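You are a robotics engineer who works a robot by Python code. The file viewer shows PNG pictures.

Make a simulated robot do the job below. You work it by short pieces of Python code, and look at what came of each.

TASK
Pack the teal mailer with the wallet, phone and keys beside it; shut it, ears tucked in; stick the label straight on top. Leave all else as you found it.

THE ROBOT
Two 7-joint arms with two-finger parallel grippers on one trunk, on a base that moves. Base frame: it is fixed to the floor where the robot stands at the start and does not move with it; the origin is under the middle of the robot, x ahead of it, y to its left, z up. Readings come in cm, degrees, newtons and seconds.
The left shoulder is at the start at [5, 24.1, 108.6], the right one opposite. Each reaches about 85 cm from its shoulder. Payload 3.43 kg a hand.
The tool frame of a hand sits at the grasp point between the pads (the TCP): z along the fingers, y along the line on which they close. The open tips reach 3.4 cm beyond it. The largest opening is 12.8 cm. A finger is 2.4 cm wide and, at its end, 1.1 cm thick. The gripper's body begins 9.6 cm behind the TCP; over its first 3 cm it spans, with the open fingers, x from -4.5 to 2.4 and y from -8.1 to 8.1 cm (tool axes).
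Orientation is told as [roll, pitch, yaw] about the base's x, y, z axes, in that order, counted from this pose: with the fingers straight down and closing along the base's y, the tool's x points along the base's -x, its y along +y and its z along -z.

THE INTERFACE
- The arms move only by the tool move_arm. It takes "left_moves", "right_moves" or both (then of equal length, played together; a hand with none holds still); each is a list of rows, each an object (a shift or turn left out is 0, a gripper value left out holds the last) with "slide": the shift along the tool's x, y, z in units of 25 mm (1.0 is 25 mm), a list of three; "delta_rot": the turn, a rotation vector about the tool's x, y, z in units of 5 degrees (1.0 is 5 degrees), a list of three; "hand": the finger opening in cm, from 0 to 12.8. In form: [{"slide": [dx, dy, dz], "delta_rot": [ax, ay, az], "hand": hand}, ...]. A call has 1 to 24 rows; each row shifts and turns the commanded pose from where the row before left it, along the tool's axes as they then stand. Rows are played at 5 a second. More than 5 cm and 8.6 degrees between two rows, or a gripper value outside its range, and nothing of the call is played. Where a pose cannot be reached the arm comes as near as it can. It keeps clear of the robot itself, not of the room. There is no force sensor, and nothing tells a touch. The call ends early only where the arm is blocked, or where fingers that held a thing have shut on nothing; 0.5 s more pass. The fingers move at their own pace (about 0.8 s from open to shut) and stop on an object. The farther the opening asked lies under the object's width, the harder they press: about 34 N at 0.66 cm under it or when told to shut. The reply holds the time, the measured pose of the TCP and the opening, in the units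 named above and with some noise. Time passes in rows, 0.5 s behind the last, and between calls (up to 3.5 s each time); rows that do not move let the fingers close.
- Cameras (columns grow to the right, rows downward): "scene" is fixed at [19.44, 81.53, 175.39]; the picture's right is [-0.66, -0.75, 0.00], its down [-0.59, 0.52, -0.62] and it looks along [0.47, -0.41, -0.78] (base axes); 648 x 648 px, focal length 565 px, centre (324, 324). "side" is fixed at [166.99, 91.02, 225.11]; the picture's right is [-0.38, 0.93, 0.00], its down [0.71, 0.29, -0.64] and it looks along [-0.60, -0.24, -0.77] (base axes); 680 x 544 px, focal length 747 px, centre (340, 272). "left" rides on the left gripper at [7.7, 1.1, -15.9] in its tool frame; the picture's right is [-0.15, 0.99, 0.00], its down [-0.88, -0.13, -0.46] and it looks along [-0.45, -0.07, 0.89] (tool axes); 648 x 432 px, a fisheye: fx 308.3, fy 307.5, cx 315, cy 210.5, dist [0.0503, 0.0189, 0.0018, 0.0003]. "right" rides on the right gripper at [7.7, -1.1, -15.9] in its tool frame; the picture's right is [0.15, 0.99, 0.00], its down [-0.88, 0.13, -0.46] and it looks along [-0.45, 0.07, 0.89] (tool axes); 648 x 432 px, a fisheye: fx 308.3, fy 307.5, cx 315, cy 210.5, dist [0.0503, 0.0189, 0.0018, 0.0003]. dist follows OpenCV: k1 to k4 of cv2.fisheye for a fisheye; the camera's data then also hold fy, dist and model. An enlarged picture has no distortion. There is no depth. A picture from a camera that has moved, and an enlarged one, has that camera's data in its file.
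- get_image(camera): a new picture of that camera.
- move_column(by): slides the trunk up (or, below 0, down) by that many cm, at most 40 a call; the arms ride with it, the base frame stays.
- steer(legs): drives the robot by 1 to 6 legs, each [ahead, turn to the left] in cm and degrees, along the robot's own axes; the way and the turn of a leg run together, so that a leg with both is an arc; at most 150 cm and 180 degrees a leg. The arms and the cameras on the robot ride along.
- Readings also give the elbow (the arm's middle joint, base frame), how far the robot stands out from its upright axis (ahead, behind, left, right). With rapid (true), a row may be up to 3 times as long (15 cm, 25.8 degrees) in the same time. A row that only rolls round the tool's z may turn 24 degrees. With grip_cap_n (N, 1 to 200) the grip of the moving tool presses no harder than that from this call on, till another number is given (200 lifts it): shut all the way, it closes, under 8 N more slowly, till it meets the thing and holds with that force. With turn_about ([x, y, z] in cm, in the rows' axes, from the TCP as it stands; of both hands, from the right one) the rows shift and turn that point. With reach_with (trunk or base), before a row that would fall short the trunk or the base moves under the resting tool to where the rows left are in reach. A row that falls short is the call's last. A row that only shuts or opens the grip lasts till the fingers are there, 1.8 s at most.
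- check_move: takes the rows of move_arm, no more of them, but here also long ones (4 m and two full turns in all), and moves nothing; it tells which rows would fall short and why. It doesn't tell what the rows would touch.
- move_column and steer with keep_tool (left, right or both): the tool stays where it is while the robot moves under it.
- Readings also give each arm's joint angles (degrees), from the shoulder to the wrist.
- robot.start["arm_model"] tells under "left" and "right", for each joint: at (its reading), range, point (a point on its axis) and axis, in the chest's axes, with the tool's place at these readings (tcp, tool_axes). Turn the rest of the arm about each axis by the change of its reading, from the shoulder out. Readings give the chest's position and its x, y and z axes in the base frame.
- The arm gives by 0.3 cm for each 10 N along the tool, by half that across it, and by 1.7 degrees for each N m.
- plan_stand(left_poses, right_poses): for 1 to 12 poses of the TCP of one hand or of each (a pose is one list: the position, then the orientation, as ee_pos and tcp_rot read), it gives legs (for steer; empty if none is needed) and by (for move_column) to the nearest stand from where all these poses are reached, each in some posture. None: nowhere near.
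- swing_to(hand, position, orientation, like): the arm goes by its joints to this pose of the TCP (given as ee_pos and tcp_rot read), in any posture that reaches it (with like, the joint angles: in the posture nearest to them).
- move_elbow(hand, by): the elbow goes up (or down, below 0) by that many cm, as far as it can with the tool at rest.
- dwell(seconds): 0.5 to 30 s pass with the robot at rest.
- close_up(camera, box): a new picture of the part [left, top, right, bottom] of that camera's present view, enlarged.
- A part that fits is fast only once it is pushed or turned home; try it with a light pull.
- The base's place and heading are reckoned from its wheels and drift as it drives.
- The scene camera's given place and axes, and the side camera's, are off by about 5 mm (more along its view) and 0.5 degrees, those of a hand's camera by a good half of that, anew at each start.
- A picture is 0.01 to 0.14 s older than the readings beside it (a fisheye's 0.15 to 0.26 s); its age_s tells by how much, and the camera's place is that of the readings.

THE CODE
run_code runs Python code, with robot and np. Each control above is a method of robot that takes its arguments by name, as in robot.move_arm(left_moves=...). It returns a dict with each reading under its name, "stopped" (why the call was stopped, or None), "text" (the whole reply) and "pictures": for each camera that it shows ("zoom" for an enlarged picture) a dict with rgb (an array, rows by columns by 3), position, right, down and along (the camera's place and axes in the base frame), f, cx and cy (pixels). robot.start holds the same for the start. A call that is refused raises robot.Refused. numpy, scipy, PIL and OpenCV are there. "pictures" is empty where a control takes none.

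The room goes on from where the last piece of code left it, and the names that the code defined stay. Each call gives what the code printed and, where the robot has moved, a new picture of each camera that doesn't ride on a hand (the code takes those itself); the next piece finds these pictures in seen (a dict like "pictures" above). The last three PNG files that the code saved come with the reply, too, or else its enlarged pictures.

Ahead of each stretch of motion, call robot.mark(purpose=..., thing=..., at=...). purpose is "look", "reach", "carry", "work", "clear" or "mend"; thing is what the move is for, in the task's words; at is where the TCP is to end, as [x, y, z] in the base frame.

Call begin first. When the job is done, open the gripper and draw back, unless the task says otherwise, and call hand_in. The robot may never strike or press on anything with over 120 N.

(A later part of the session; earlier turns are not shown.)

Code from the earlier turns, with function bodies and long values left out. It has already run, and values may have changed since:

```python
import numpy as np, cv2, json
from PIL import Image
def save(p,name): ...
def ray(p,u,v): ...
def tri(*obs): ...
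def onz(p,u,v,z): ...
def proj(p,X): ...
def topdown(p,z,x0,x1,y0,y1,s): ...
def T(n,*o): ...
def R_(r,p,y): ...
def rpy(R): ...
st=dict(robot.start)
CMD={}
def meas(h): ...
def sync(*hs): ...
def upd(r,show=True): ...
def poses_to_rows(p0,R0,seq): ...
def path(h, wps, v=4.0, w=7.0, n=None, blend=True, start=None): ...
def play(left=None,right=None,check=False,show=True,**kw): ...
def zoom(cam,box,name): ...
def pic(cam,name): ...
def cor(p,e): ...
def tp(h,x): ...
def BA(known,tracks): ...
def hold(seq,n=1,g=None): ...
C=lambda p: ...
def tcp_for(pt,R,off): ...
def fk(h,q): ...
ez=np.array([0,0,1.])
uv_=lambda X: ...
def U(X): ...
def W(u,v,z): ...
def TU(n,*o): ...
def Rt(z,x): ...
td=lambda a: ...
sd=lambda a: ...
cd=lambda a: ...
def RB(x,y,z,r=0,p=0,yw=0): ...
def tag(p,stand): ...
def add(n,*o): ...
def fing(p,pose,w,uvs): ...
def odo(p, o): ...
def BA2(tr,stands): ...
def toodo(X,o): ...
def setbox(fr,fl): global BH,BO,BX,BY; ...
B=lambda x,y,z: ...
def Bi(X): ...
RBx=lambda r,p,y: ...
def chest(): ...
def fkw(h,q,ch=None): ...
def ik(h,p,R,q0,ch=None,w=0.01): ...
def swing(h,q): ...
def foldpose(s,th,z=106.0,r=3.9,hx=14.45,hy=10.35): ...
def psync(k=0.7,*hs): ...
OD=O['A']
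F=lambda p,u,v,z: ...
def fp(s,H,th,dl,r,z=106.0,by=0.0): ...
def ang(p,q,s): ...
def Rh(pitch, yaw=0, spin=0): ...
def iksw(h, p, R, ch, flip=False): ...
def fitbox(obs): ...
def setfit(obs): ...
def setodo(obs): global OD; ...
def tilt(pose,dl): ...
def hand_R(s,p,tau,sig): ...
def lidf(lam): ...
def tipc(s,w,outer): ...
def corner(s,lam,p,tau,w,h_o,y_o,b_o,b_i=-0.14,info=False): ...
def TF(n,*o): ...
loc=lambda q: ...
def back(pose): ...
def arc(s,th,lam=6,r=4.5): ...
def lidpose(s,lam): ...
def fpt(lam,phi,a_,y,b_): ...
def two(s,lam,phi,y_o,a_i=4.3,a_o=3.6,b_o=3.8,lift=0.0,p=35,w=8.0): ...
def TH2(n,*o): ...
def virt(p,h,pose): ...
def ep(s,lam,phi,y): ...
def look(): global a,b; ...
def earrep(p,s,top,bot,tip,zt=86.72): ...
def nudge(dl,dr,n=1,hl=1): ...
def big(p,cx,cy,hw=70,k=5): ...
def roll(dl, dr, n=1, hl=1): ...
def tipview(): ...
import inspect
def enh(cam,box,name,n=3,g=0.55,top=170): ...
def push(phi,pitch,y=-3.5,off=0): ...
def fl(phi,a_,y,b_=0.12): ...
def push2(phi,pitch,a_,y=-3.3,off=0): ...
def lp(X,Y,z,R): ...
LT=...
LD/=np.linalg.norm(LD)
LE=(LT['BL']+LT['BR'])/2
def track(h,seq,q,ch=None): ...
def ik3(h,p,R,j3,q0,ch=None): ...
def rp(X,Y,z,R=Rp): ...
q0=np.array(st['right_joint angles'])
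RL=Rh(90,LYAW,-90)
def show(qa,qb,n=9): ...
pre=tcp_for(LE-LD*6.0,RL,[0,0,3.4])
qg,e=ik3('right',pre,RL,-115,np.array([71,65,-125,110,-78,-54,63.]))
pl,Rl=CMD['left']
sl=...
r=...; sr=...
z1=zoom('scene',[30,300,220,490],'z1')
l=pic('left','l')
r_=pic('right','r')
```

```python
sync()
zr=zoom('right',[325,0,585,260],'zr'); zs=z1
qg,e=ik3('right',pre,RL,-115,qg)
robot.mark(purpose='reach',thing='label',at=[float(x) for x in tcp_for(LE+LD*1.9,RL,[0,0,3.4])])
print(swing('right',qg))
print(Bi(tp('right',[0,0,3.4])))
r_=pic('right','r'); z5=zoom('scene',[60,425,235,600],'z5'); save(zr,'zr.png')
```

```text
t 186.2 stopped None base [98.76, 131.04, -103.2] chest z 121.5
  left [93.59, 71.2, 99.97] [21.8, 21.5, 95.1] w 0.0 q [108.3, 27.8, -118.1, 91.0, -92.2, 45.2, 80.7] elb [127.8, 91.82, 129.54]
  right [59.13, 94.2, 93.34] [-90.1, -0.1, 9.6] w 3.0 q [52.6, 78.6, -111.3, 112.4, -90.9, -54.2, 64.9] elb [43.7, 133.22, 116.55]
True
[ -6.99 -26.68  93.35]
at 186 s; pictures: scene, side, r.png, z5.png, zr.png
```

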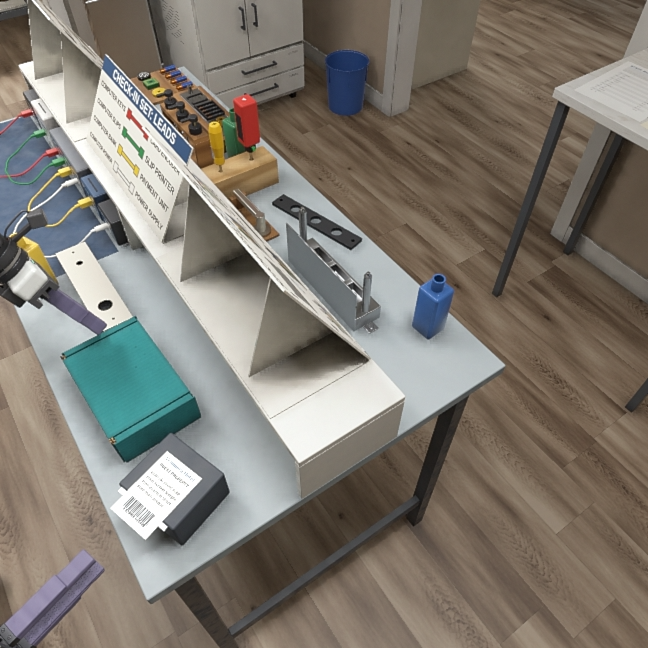

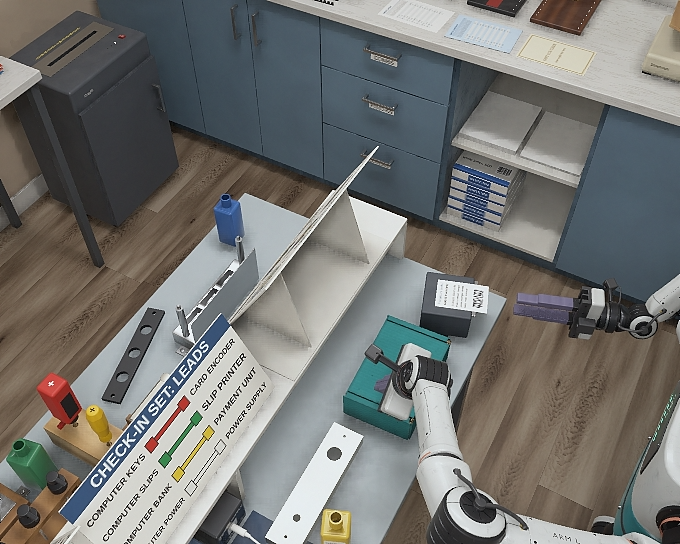

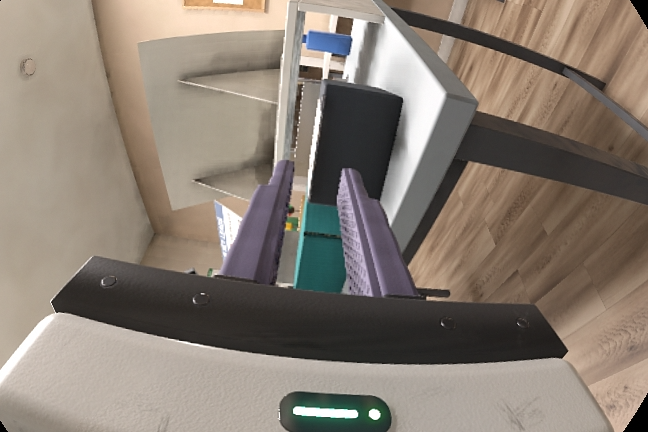

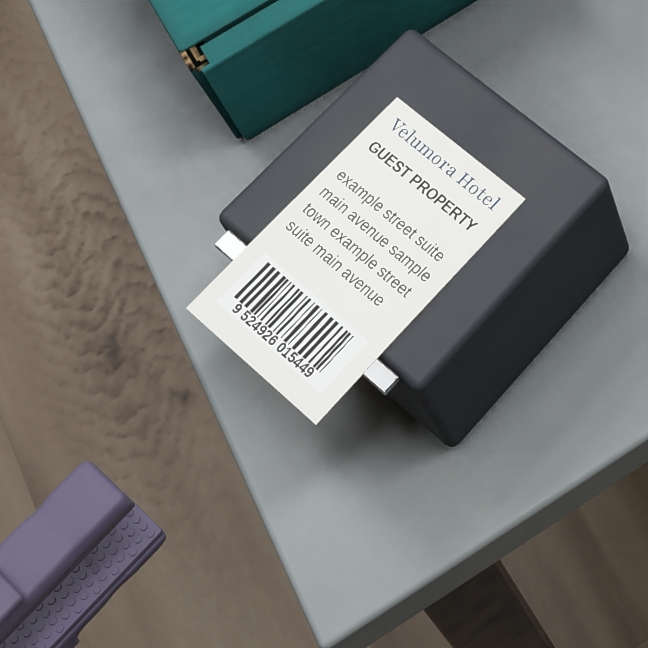

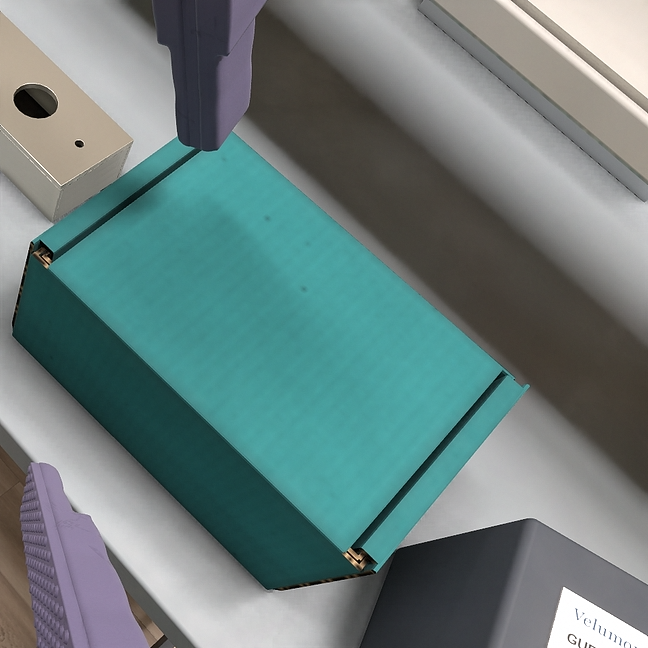

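```python
z7=zoom('right',[245,70,385,210],'z7'); z6=zoom('side',[450,262,550,342],'z6')
for k,v in LT.items(): print(k,np.round(proj(C(z7),v),1))
for c in ([1.2,-1.5,3.4],[1.2,1.5,3.4],[-1.2,-1.5,3.4],[-1.2,1.5,3.4]): print(c,Bi(tp('right',c)),np.round(proj(C(z7),tp('right',c)),1))
print('scene: upper pad +x corner',F(z5,133,505,94.85),'lower pad +x corner',F(z5,164,533,91.85))
```

```text
TL [308.9 425.9]
TR [348.5 141.5]
BL [303.7 592.8]
BR [359.3 210.7]
[1.2, -1.5, 3.4] [ -6.61 -27.82  94.84] [236.7 443.4]
[1.2, 1.5, 3.4] [ -6.6  -27.82  91.84] [436.3 471.5]
[-1.2, -1.5, 3.4] [ -7.37 -25.55  94.85] [219.2 589.7]
[-1.2, 1.5, 3.4] [ -7.37 -25.54  91.85] [408.5 615.1]
scene: upper pad +x corner [ -6.77 -27.98  94.85] lower pad +x corner [ -6.63 -28.27  91.85]
at 186 s; pictures: z7.png, z6.png
```

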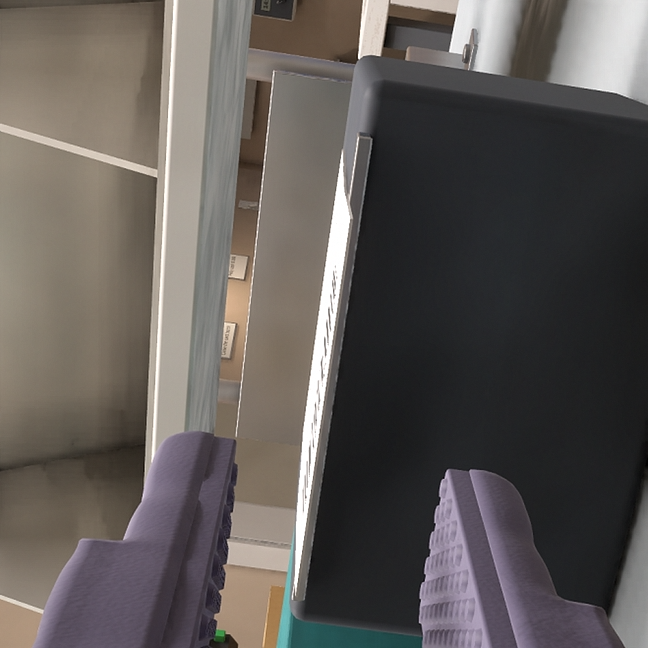

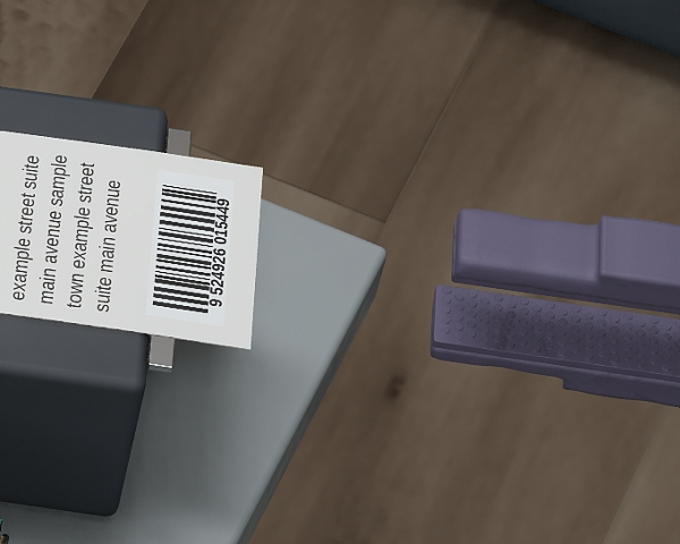

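```python
LE[2]=93.42
pg=tcp_for(LE+LD*1.85+0.1*BY,RL,[0,0,3.4])
sr=path('right',[(pg,RL,1.6)],v=2.2,n=5)
sr=hold(hold(sr,1),1,0.0)
play(right=hold(sr,1))
print(Bi(tp('right',[0,0,3.4])))
z7=zoom('right',[245,70,385,210],'z7'); z5=zoom('scene',[90,425,235,570],'z5'); z6=zoom('side',[415,262,515,342],'z6')
```

```text
t 188.4 stopped None base [98.76, 131.04, -103.2] chest z 121.5
  left [93.59, 71.2, 99.97] [21.8, 21.5, 95.1] w 0.0 q [108.3, 27.8, -118.1, 91.0, -92.2, 45.2, 80.7] elb [127.8, 91.82, 129.54]
  right [60.45, 86.34, 93.53] [-90.3, 0.0, 9.7] w 0.04 q [55.6, 68.4, -105.6, 105.0, -82.5, -47.7, 61.8] elb [44.61, 128.41, 113.61]
  err right [-0.06 -0.06  0.11] [-0.3 -0.1  0. ]
[  0.57 -24.14  93.55]
at 188 s; pictures: scene, side, z7.png, z5.png, z6.png
```

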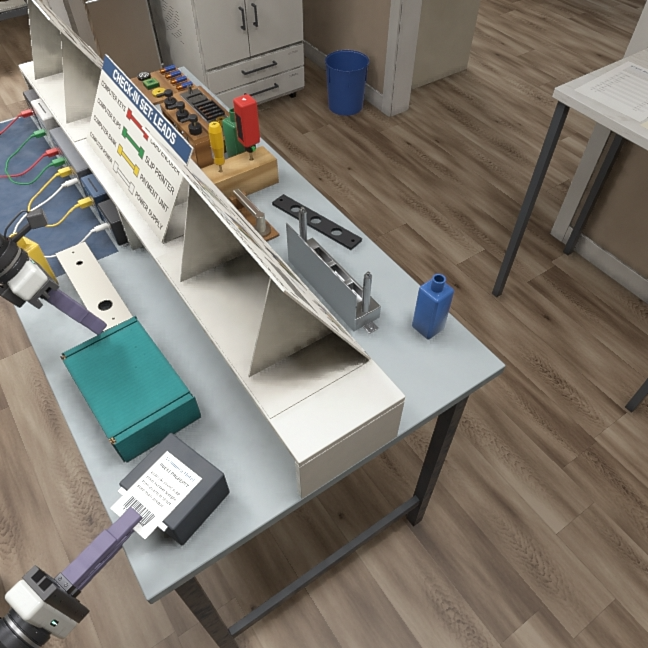

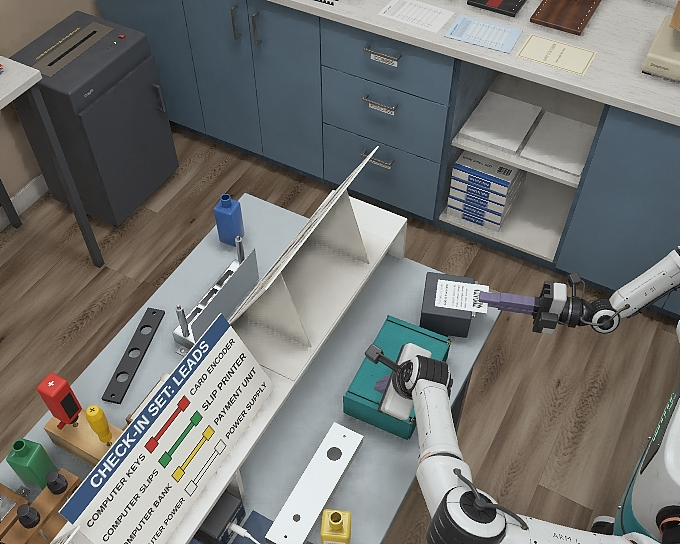

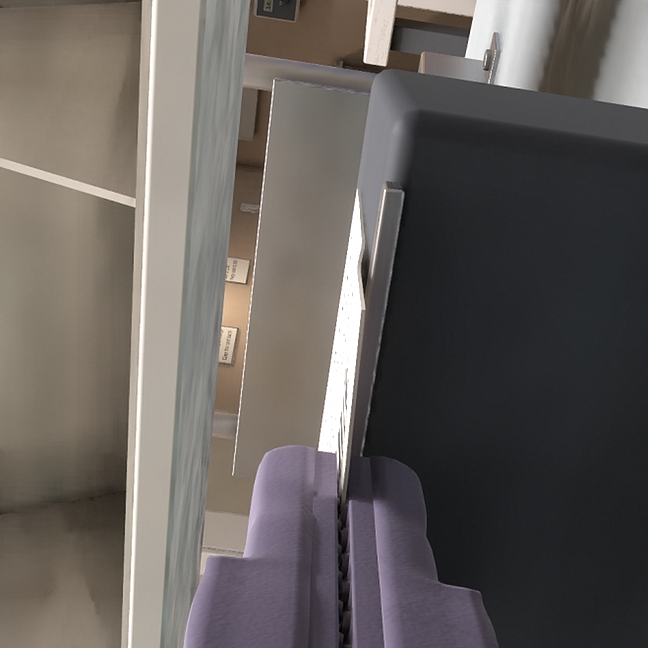

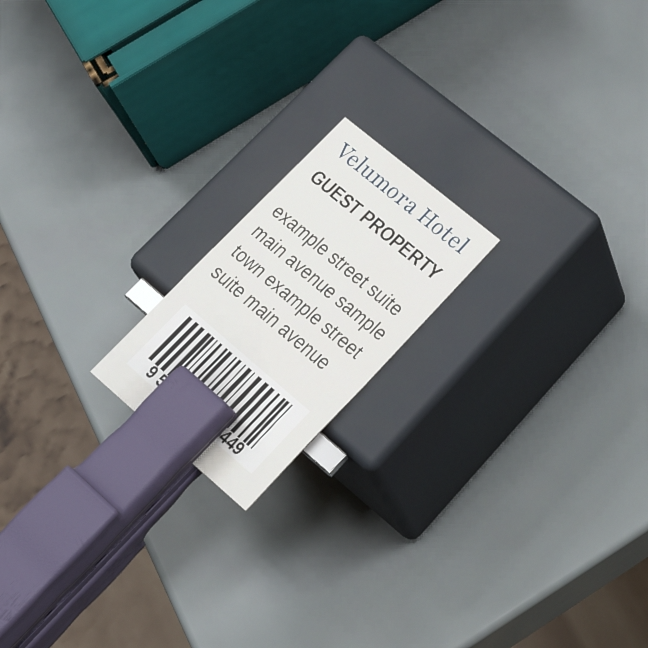

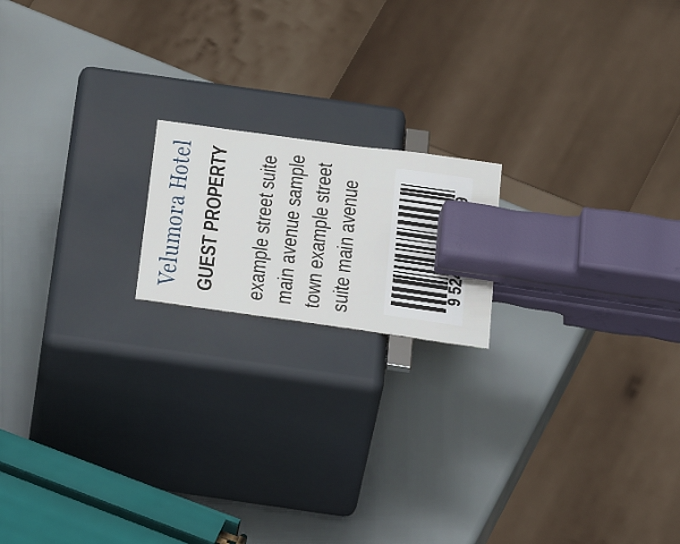

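```python
robot.mark(purpose='carry',thing='label',at=[float(x) for x in B(1.5,0,95)])
play(right=hold(path('right',[(pg+ez*3.2,)],n=6),1))
print(Bi(tp('right',[0,0,3.4])))
z7=zoom('right',[255,60,415,220],'z7'); z5=zoom('scene',[80,415,235,570],'z5'); z6=zoom('side',[415,262,515,342],'z6')
```

```text
t 189.9 stopped None base [98.76, 131.04, -103.2] chest z 121.5
  left [93.4, 71.17, 100.04] [21.8, 21.5, 95.1] w 0.0 q [108.2, 27.8, -118.1, 90.9, -92.2, 45.2, 80.7] elb [127.98, 91.79, 129.39]
  right [60.45, 86.33, 96.61] [-90.1, -0.1, 9.5] w 0.03 q [57.8, 72.1, -103.7, 110.3, -79.4, -43.9, 58.9] elb [44.03, 129.62, 114.91]
  err right [-0.06 -0.07 -0.01] [-0.1 -0.1 -0.2]
[  0.58 -24.15  96.62]
at 190 s; pictures: scene, side, z7.png, z5.png, z6.png
```

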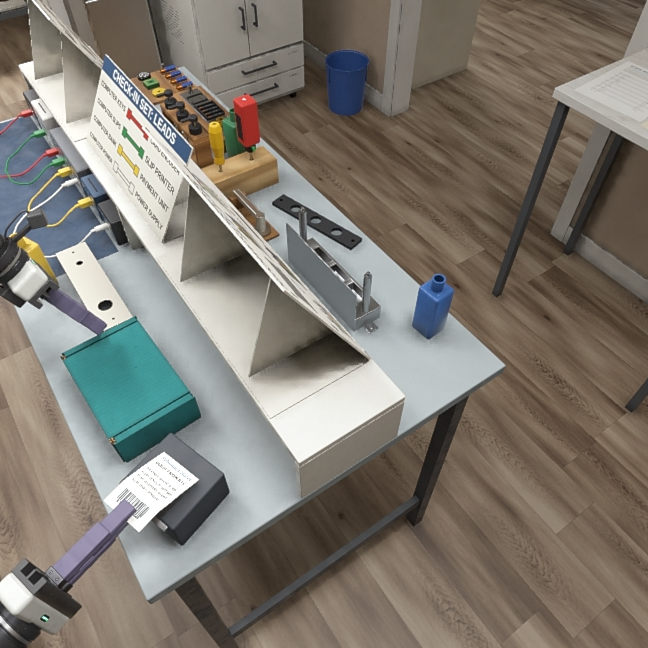

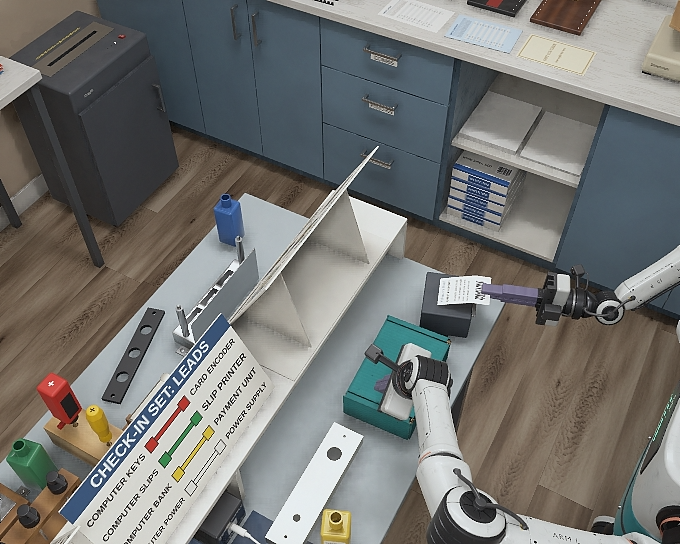

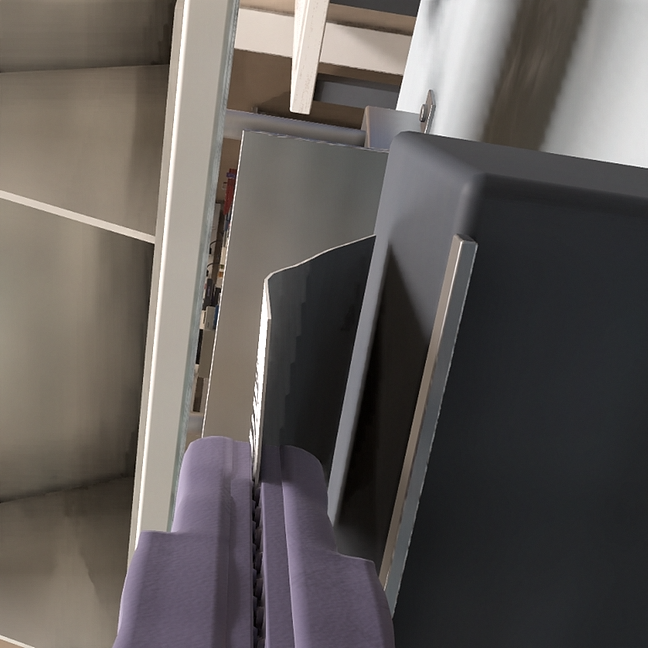

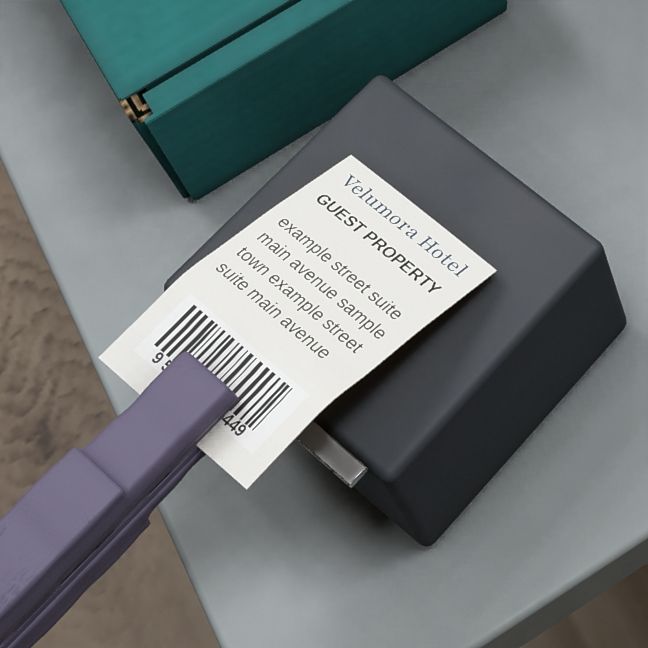

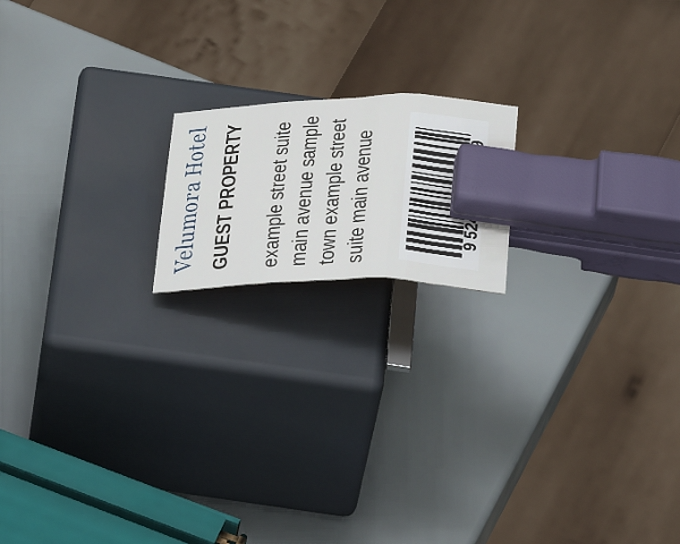

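```python
L2=dict(TL=TF('TL',(z5,351,155),(z6,153,293)),TR=TF('TR',(z5,497,270),(z6,174,113)),BL=TF('BL',(z5,98,358),(z6,506,293)),BR=TF('BR',(z5,247,489),(z6,519,106)))
TF('kinkL',(z5,168,288),(z6,392,277)); TF('kinkR',(z5,315,417),(z6,410,93))
p,R=meas('right')
for k,v in L2.items(): print(k,(R.T@(v-p)).round(2))
z2=zoom('side',[330,300,490,445],'z2'); zl=zoom('left',[245,70,505,330],'zl'); z1=zoom('scene',[40,300,210,470],'z1')
```

```text
TL [  7.85 -17.68  93.84] 0.01
TR [ 10.28 -24.92  93.88] 0.01
BL [ -2.6  -21.18  96.36] 0.01
BR [ -0.18 -28.42  96.6 ] 0.0
kinkL [  0.6  -20.1   96.33] 0.26
kinkR [  2.93 -27.36  96.48] 0.26
TL [-3.83  2.8  12.34]
TR [ 3.81  2.74 12.35]
BL [-3.82  0.26  1.32]
BR [3.81 0.01 1.33]
at 190 s; pictures: z2.png, zl.png, z1.png
```

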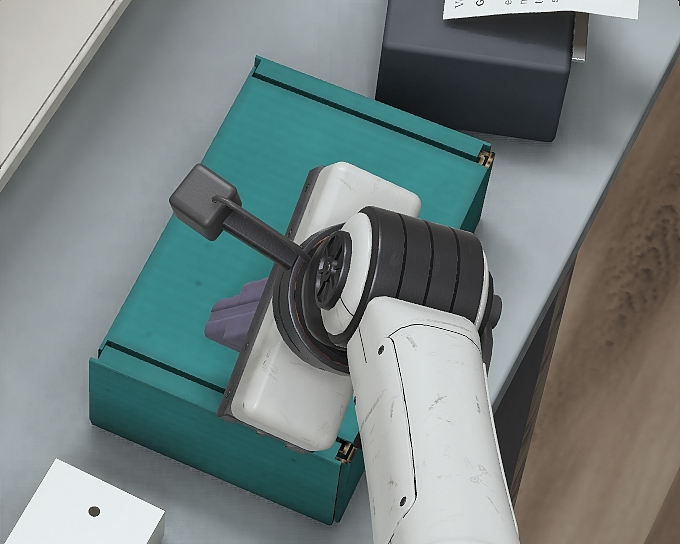

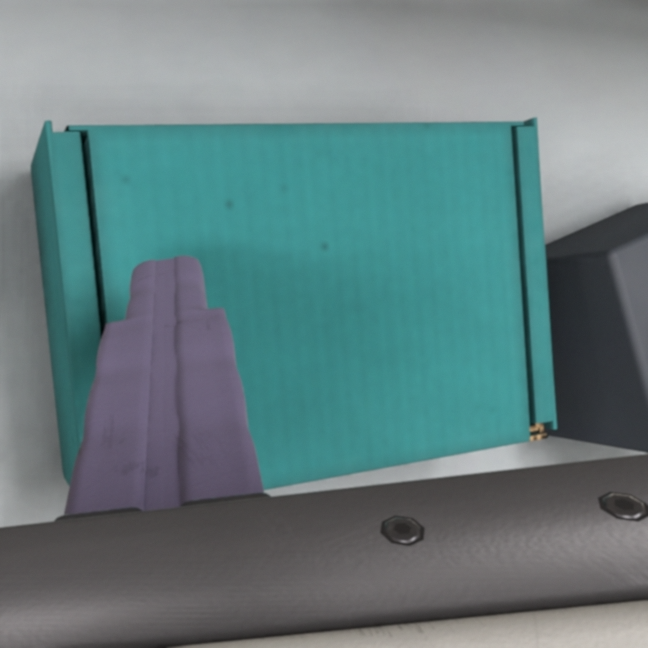

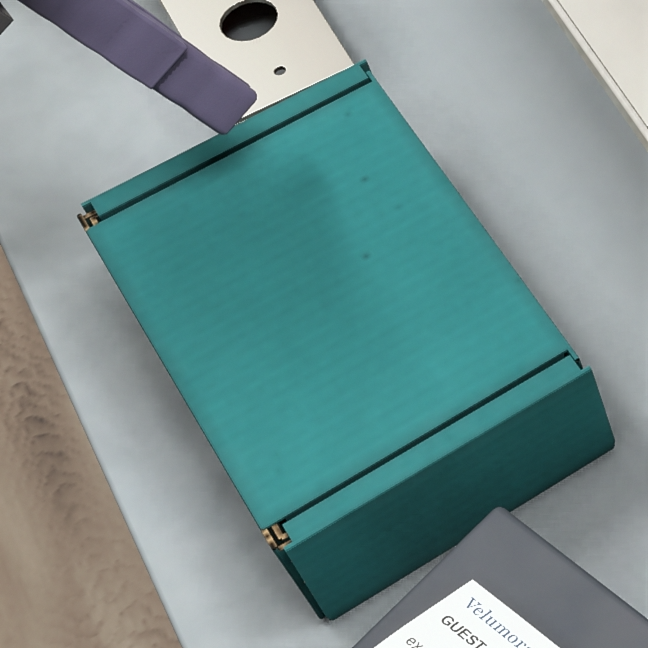

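```python
BR=TF('BR',(z1,591,368),(z2,256,56)); BL=TF('BL',(z1,364,60),(z2,90,359)); FR=TF('FR',(z1,285,549),(z2,493,145)); FL=TF('FL',(z1,82,204),(z2,342,464))
lFR=TF('lid FR',(z1,264,529),(z2,480,164)); lFL=TF('lid FL',(z1,87,230),(z2,355,444)); lBR=TF('lid BR',(z1,569,349),(z2,251,74)); lBL=TF('lid BL',(z1,372,80),(z2,106,340))
dx=(BR+BL-FR-FL)/2; dy=(BL+FL-BR-FR)/2
y1=np.degrees(np.arctan2(dx@BY,dx@BX)); y2=np.degrees(np.arctan2(-dy@BX,dy@BY)); print(y1,y2)
LC=(lFR+lFL+lBR+lBL)/4; print(Bi(LC),Bi((BR+BL+FR+FL)/4))
print('left cam',F(zl,48,121,93),F(zl,537,118,93),F(zl,556,429,93),'right cam',F(zr,529,385,93),F(zr,376,572,93),F(zr,31,243,93))
YAW=(y1*14.5+y2*22.5)/37; DX=BX*cd(YAW)+BY*sd(YAW); DY=np.cross(ez,DX); LC[2]=93.02
Lp=lambda x,y,z:LC+DX*x+DY*y+ez*z
def Li(X): d=np.array(X)-LC; return np.array([d@DX,d@DY,d[2]]).round(2)
def lab(pitch,h,dx=0,dy=0,dyaw=0):
    R=Rh(pitch,YAW+dyaw,-90); return tcp_for(Lp(-5.72+dx,dy,h),R,[0,0,1.32]),R
sr=path('right',[(pg+ez*4.8+BY*3,),lab(90,5.0),lab(90,4.0)],v=3.5)
s2=path('right',[lab(84,1.5),lab(84,1.6,-3),lab(70,3,-6)],start=sr[-1][:2])
play(right=sr+s2,check=True)
print(track('right',sr,np.array(st['right_joint angles'])))
```

```text
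BR [ 16.6  -10.64  92.88] 0.01
BL [15.43 11.95 92.95] 0.04
FR [  1.93 -11.4   92.96] 0.05
FL [ 0.85 11.17 92.96] 0.04
lid FR [ 1.8 -9.9 92.9] 0.21
lid FL [ 0.66  9.7  92.83] 0.08
lid BR [16.24 -9.26 92.99] 0.03
lid BL [15.23 10.5  92.96] 0.04
2.9972544985997973 2.8469442650379
[ 8.48  0.26 92.92] [ 8.7   0.27 92.94]
left cam [15.14 11.82 93.  ] [ 16.54 -10.75  93.  ] [  1.94 -11.61  93.  ] right cam [ 16.11 -10.13  93.  ] [  1.7  -11.22  93.  ] [ 0.11 11.23 93.  ]
every row is in reach
(array([ 53.91478556,  22.01172979, -97.41168165, 103.22018904,
       -39.96596259, -80.32967567,  11.09789919]), np.float64(0.010696765044711974))
at 190 s; pictures: scene, side
```

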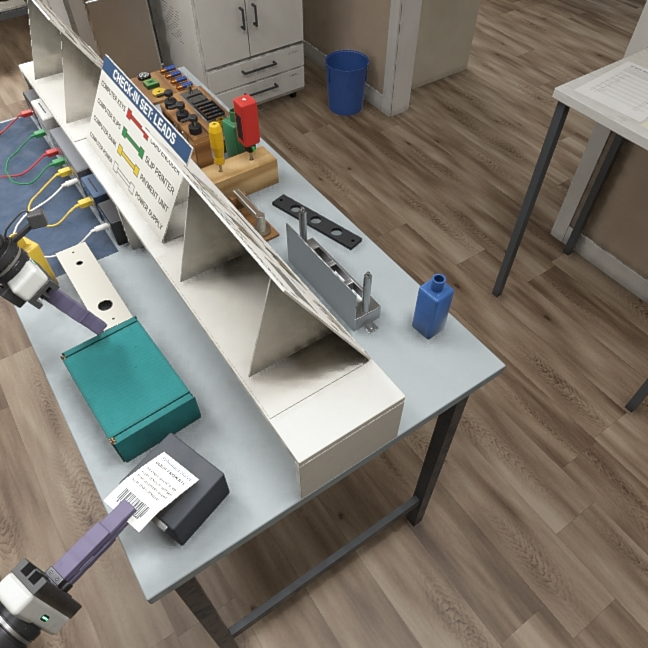

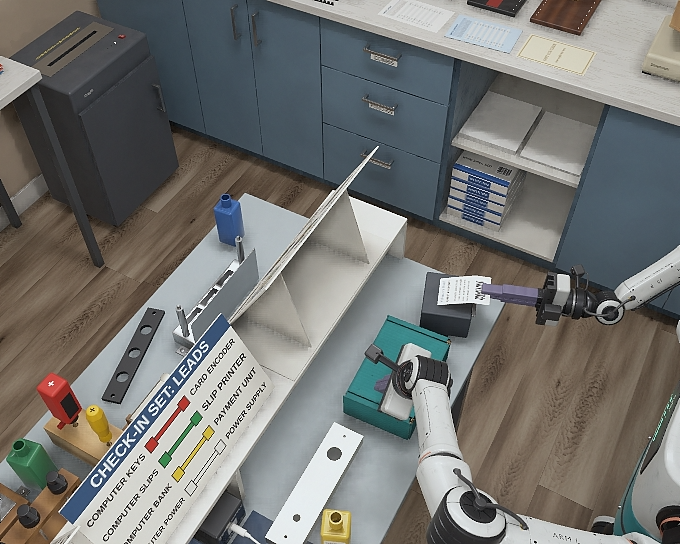

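```python
sr=path('right',[(pg+ez*4.8+BY*3,),lab(90,5.0,0.4,-4.0,1.5),lab(90,4.0,0.4)],v=2.8)
robot.mark(purpose='carry',thing='label',at=[float(x) for x in lab(84,1.5)[0]])
play(right=hold(sr,1))
z2=zoom('side',[330,300,490,445],'z2'); zl=zoom('left',[245,70,505,330],'zl'); z1=zoom('scene',[40,300,210,470],'z1')
```

```text
t 192.4 stopped None base [98.76, 131.04, -103.2] chest z 121.5
  left [93.41, 71.17, 100.04] [21.8, 21.5, 95.1] w 0.0 q [108.2, 27.8, -118.1, 90.9, -92.2, 45.2, 80.7] elb [127.64, 92.11, 129.61]
  right [84.69, 77.77, 97.01] [-90.2, 0.2, -6.0] w 0.03 q [54.7, 21.3, -98.2, 101.7, -39.7, -80.0, 12.1] elb [59.58, 111.15, 104.39]
  err right [ 0.1  -0.19 -0.01] [-0.2  0.2  0.1]
at 192 s; pictures: scene, side, z2.png, zl.png, z1.png
```

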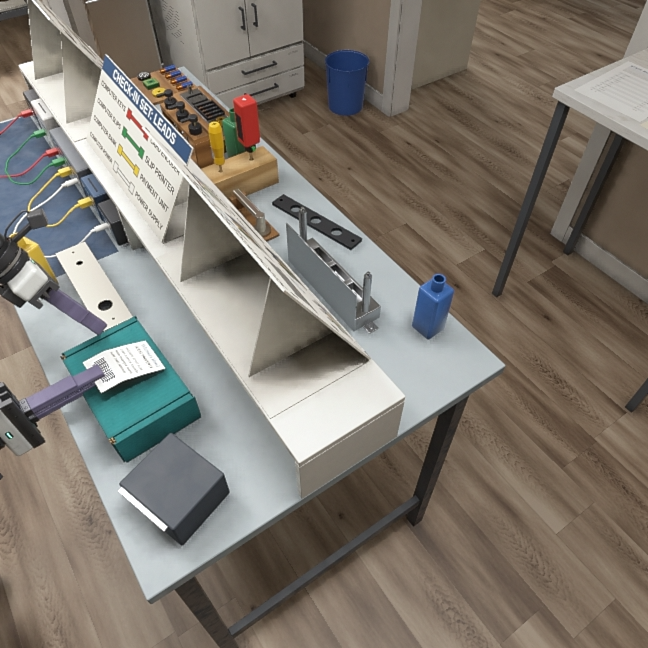

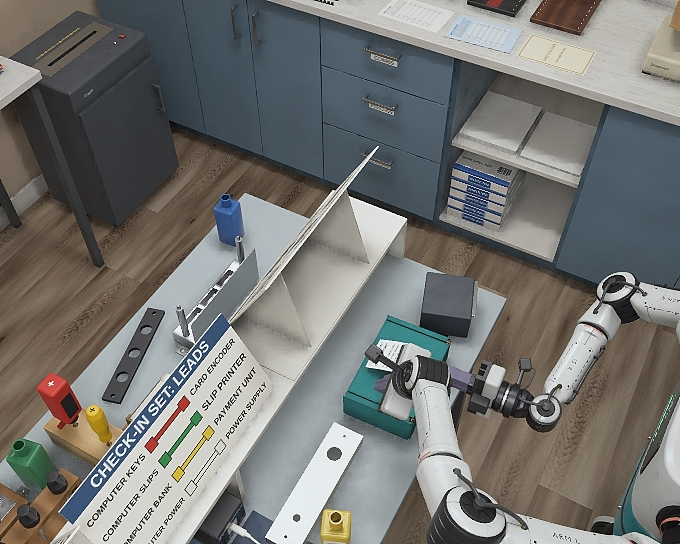

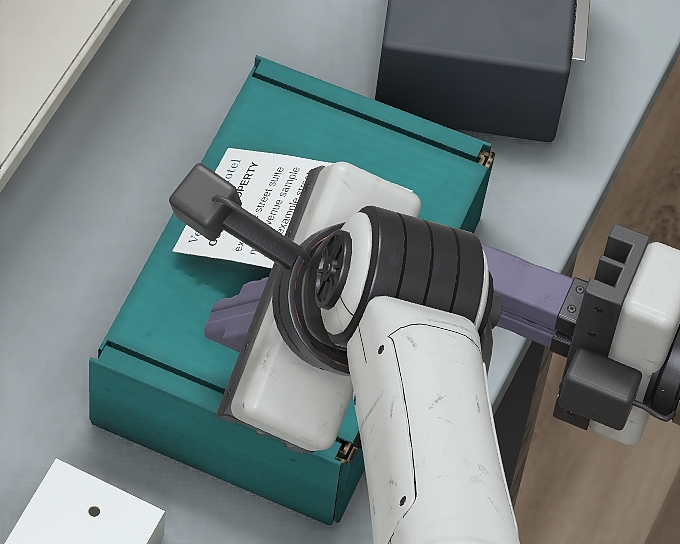

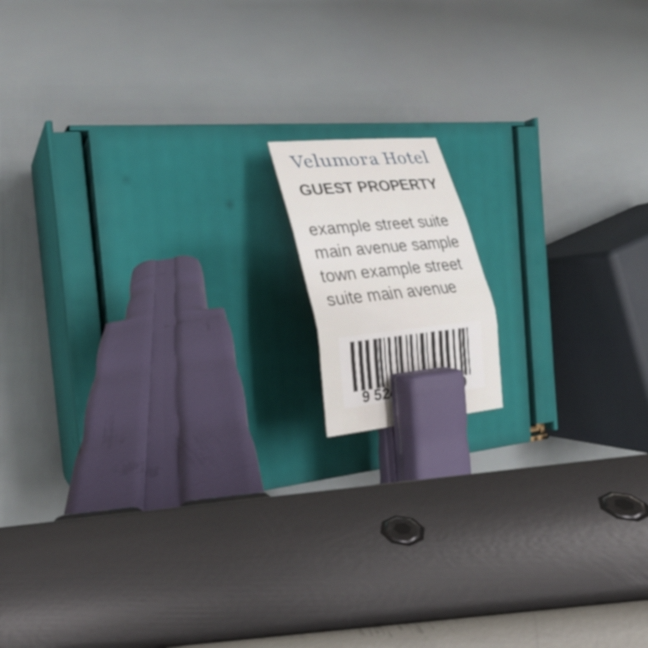

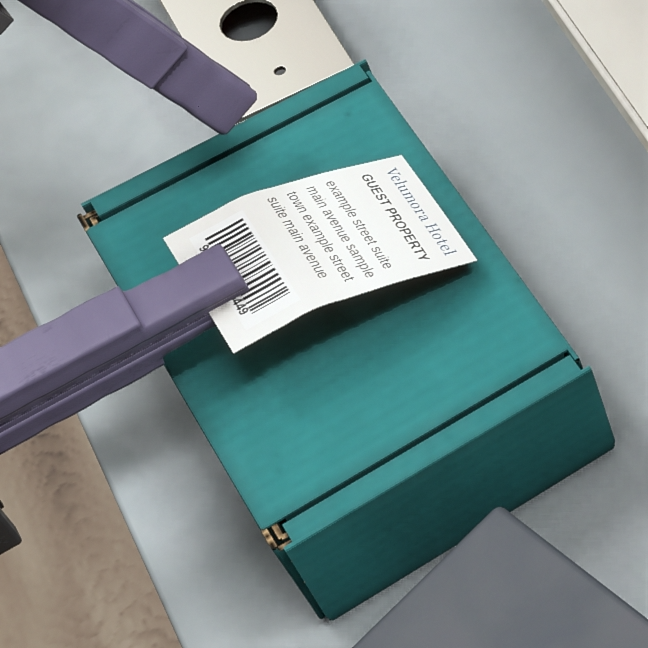

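```python
A1=TF('TL',(z1,401,155),(z2,173,251)); A2=TF('TR',(z1,477,260),(z2,229,148))
A3=TF('BL',(z1,163,237),(zl,327,437)); A4=TF('BR',(z1,233,353),(zl,503,407))
for X in (A1,A2,A3,A4): print(Li(X))
print('far edge angle',np.degrees(np.arctan2(-(A1-A2)@DX,(A1-A2)@DY)))
d=(A1+A2-A3-A4); print('long axis',np.degrees(np.arctan2(d@DY,d@DX)))
z7=zoom('right',[225,90,425,290],'z7')
p,R=meas('right')
def tl(u,v,x=1.2):
    c=C(z7); o=np.array(c['position']); d=onz(c,u,v,o[2]-1)-o; o=R.T@(o-p); d=R.T@d; return (o+d*(x-o[0])/d[0]).round(2)
```

```text
TL [14.36  4.36 94.08] 0.01
TR [14.75 -3.27 94.08] 0.0
BL [ 3.46  3.26 97.41] 0.02
BR [ 3.89 -4.28 97.38] 0.07
[6.08 3.79 1.06]
[ 6.08 -3.84  1.06]
[-4.86  3.25  4.39]
[-4.82 -4.3   4.36]
far edge angle -0.021771146342257554
long axis 2.6312106249675677
at 192 s; pictures: z7.png
```

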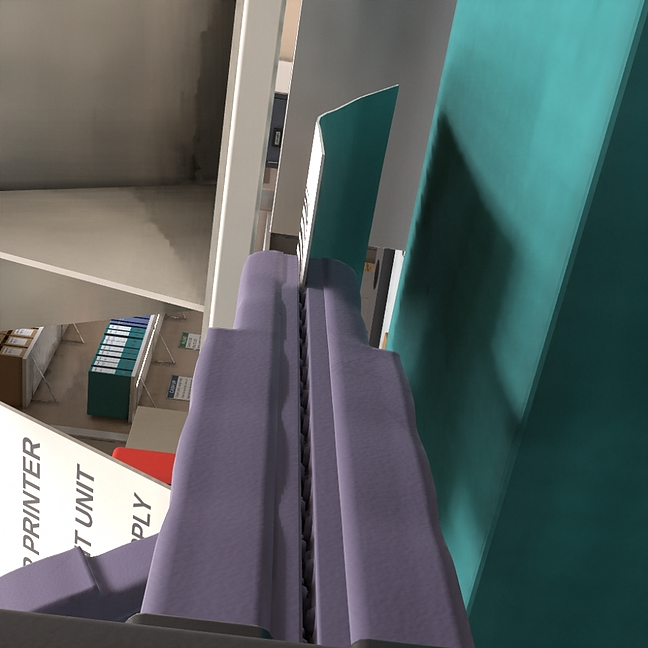

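```python
print(Li(toodo(onz(C(z1),163,237,97.0),OD)),Li(toodo(onz(C(z1),233,353,97.0),OD)))
sync('left')
RD=Rh(28,YAW)
def dab(x,h,y=0): return tcp_for(Lp(x,y,h),RD,[-1.2,0,3.4]),RD
sr=path('right',[lab(88,3.3,0.1),lab(80,2.25,0.1)],n=5)
sl=path('left',[(*dab(3.8,3.6),3.2)],n=7)
sl+=path('left',[dab(3.9,0.9)],n=2,start=sl[-1][:2])
s3=[(*dab(3.9,0.2),None),(*dab(3.9,-0.25),None),(*dab(3.9,-0.55),None)]
for p,R,g in sl: print(Li(p+R@[-1.2,0,3.4]))
r=play(left=sl+s3,right=sr,check=True)
if 'every row' in r['text']:
    robot.mark(purpose='work',thing='label: lay it on the lid and press its far end',at=[float(x) for x in s3[-1][0]])
    play(left=hold(sl+s3,1),right=sr)
    z7=zoom('right',[225,90,425,290],'z7'); l=pic('left','l'); z1=zoom('scene',[40,300,210,470],'z1')
```

```text
[-4.83  3.6   3.98] [-4.88 -4.    3.98]
[-0.15  7.5   3.62]
[0.57 6.12 3.59]
[1.3  4.74 3.57]
[2.02 3.36 3.56]
[2.75 1.99 3.57]
[3.47 0.62 3.59]
[3.8 0.  3.6]
[3.85 0.   2.25]
[3.9 0.  0.9]
every row is in reach
Traceback (most recent call last):
  File "code142", line 13, in <module>
    play(left=hold(sl+s3,1),right=sr)
    ~~~~^^^^^^^^^^^^^^^^^^^^^^^^^^^^^
  File "code11", line 49, in play
    r=robot.move_arm(**{h+'_moves':poses_to_rows(*CMD[h],s[i:i+24]) for h,s in seqs.items()},**kw)
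Refused: row 1 steps farther than a row can; nothing moved
at 192 s; pictures: scene, side
```

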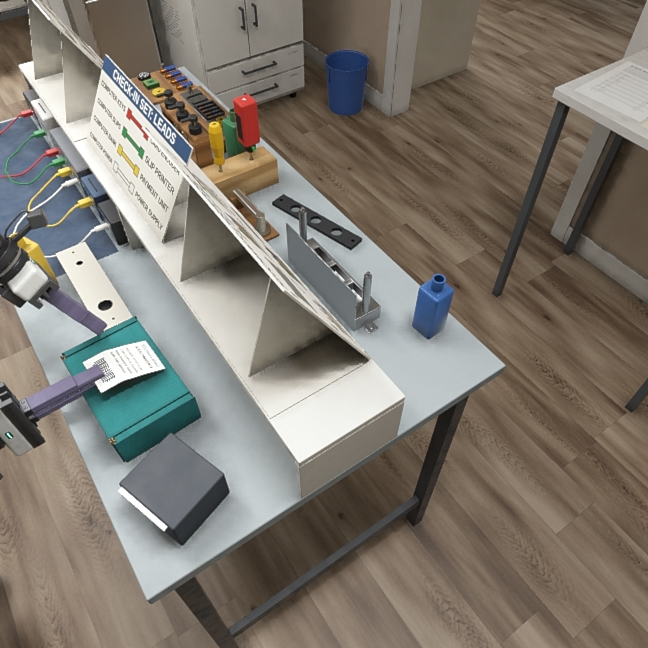

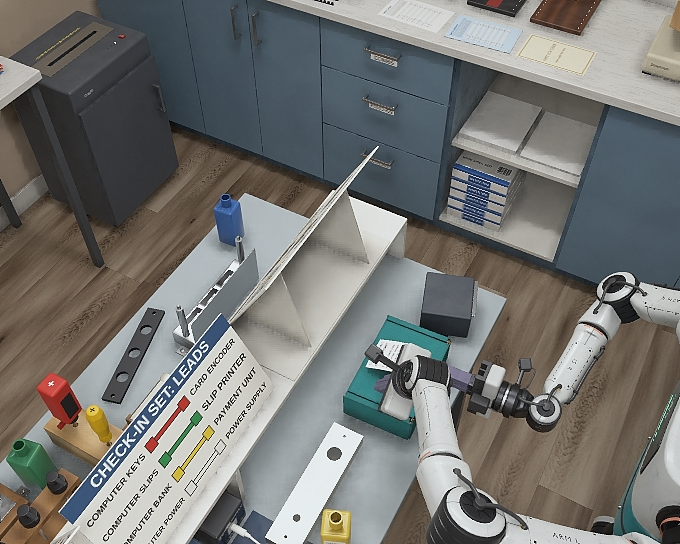

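```python
for h,s_ in (('left',sl+s3),('right',sr)):
    for row in poses_to_rows(*CMD[h],s_): print(h,row)
print(rpy(CMD['left'][1]),rpy(RD))
```

```text
left {'slide': [0.07600094644399538, 0.334866160696426, 0.16000947707234556], 'delta_rot': [0.3122635899703167, 0.08167884760713821, 0.2061890436357235], 'hand': 3.2}
left {'slide': [0.14716800858059284, 0.6139954309695203, 0.2752805124550728], 'delta_rot': [0.5677519817642092, 0.14850699564934178, 0.37488917024677304], 'hand': 3.2}
left {'slide': [0.16400631766558918, 0.62183804806538, 0.24667294598831985], 'delta_rot': [0.5677519817642095, 0.14850699564934228, 0.3748891702467719], 'hand': 3.2}
left {'slide': [0.1814404762879441, 0.6276991477657565, 0.2179479433192688], 'delta_rot': [0.5677519817642092, 0.14850699564934328, 0.3748891702467728], 'hand': 3.2}
left {'slide': [0.1994061195963725, 0.6315570915838684, 0.18921155375979123], 'delta_rot': [0.5677519817642089, 0.14850699564934092, 0.37488917024677654], 'hand': 3.2}
left {'slide': [0.21783692056101317, 0.6333976364475197, 0.16056986866078704], 'delta_rot': [0.5677519817642089, 0.14850699564934325, 0.37488917024676993], 'hand': 3.2}
left {'slide': [0.10649917568022874, 0.28494629427725826, 0.059457883380976004], 'delta_rot': [0.25548839179389493, 0.06682814804220398, 0.16870012661104664], 'hand': 3.2}
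left {'slide': [-0.2358556920471996, -2.908493110480438e-15, 0.4861811313995374], 'delta_rot': [9.822611121257237e-16, 5.972719907330634e-16, -2.169883685558991e-15]}
left {'slide': [-0.23585569204720405, 3.3658521913226492e-15, 0.4861811313995349], 'delta_rot': [-4.405580163067878e-16, 0.0, 4.568936074000781e-15]}
left {'slide': [-0.13145203758004997, 6.217248937900902e-17, 0.24722532600050054], 'delta_rot': [-3.5781765904004886e-16, -8.975177735083236e-16, -3.2968528614085847e-15]}
left {'slide': [-0.08450488130146087, 1.0348863239816108e-17, 0.15893056671460787], 'delta_rot': [0.0, 0.0, 0.0]}
left {'slide': [-0.05633658753430636, 6.899242159877297e-18, 0.10595371114307024], 'delta_rot': [0.0, 0.0, 0.0]}
right {'slide': [-0.003946986209606298, 0.07656925981087284, -0.009984978406043536], 'delta_rot': [0.5660898910838981, 0.6398862505680567, -2.4741223997596142]}
right {'slide': [-0.03550342646623662, 0.13349095440031272, -0.026116760214063905], 'delta_rot': [1.0292543474252667, 1.1634295464873763, -4.498404363199302]}
right {'slide': [-0.0799064302870892, 0.10735597341294098, -0.04303569138476578], 'delta_rot': [1.029254347425271, 1.1634295464873767, -4.498404363199302]}
right {'slide': [-0.1088989225752264, 0.06503224402421601, -0.060615552960923566], 'delta_rot': [1.0292543474252658, 1.1634295464873738, -4.498404363199294]}
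right {'slide': [-0.3157553716823691, 0.054254878344210375, -0.18255751875454276], 'delta_rot': [-0.06886980027256512, -1.4545688643308163, -0.5979340509916582]}
[-29.3  48.  -11.6] [-31.7  27.3 -15. ]
at 192 s; pictures: none, as the robot has not moved
```

```python
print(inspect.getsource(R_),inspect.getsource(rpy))
RD=np.diag([-1.,1,-1])
print(rpy(CMD['left'][1]),st['left_tcp_rot'],rpy(CMD['right'][1]),st['right_tcp_rot'])
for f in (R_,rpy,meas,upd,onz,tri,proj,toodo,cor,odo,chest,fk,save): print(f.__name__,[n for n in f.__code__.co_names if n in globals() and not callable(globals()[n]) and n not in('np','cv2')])
RDAB=Rh(28,YAW)
def dab(x,h,y=0): return tcp_for(Lp(x,y,h),RDAB,[-1.2,0,3.4]),RDAB
sr=path('right',[lab(88,3.3,0.1),lab(80,2.25,0.1)],n=5)
sl=path('left',[(*dab(3.8,3.6),3.2)],n=7)
sl+=path('left',[dab(3.9,0.9)],n=2,start=sl[-1][:2])
s3=[(*dab(3.9,0.2),None),(*dab(3.9,-0.25),None),(*dab(3.9,-0.55),None)]
for row in poses_to_rows(*CMD['right'],sr): print(np.round(row['slide'],2),np.round(row['delta_rot'],2))
print(rpy(RDAB),Li(tp('right',[0,0,1.32])))
r=play(left=sl+s3,right=sr,check=True)
```

```text
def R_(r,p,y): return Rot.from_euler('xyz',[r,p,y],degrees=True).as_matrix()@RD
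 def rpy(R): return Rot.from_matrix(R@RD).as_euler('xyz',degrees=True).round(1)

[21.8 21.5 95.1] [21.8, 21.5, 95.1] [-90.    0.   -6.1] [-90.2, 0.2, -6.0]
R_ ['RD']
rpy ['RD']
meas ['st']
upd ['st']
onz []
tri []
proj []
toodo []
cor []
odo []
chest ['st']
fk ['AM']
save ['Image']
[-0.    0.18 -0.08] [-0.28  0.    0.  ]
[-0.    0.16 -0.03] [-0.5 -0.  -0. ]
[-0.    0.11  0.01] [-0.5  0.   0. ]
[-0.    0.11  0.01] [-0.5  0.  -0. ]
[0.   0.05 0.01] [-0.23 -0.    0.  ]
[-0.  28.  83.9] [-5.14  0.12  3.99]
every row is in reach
at 192 s; pictures: scene, side
```

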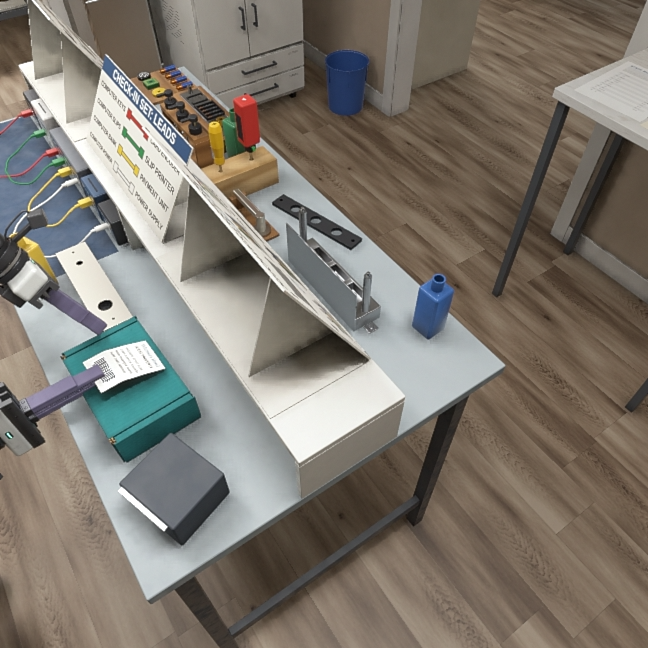

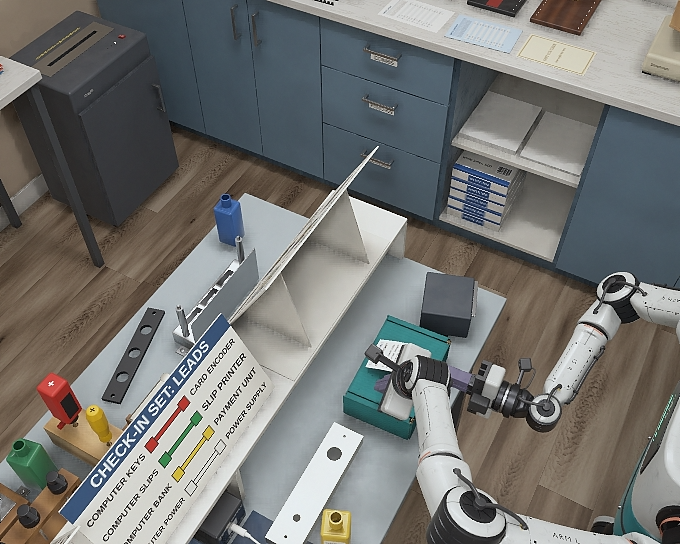

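```python
robot.mark(purpose='work',thing='label: lay it on the lid and press its far end',at=[float(x) for x in s3[-1][0]])
play(left=hold(sl+s3,1),right=sr)
print(Li(tp('left',[-1.2,0,3.4])),Li(tp('right',[0,0,3.4])))
z7=zoom('right',[225,90,425,290],'z7'); l=pic('left','l'); z1=zoom('scene',[40,300,210,470],'z1')
```

```text
t 195.1 stopped None base [98.76, 131.04, -103.2] chest z 121.59
  left [83.79, 68.08, 96.8] [0.0, 28.4, 84.0] w 3.14 q [100.3, -4.3, -120.1, 55.9, -91.6, 59.8, 72.3] elb [110.31, 92.47, 125.86]
  right [84.86, 78.32, 95.36] [-80.3, 0.0, -6.1] w 0.03 q [55.2, 22.4, -95.1, 105.4, -27.7, -78.8, 6.2] elb [58.95, 111.17, 104.52]
  err left [0.26 0.07 0.76] [-0.4  0.   0.1]
  err right [ 0.24  0.08 -0.14] [-0.3  0.  -0. ]
[3.83 0.25 0.22] [-3.68  0.23  1.77]
at 195 s; pictures: scene, side, z7.png, l.png, z1.png
```

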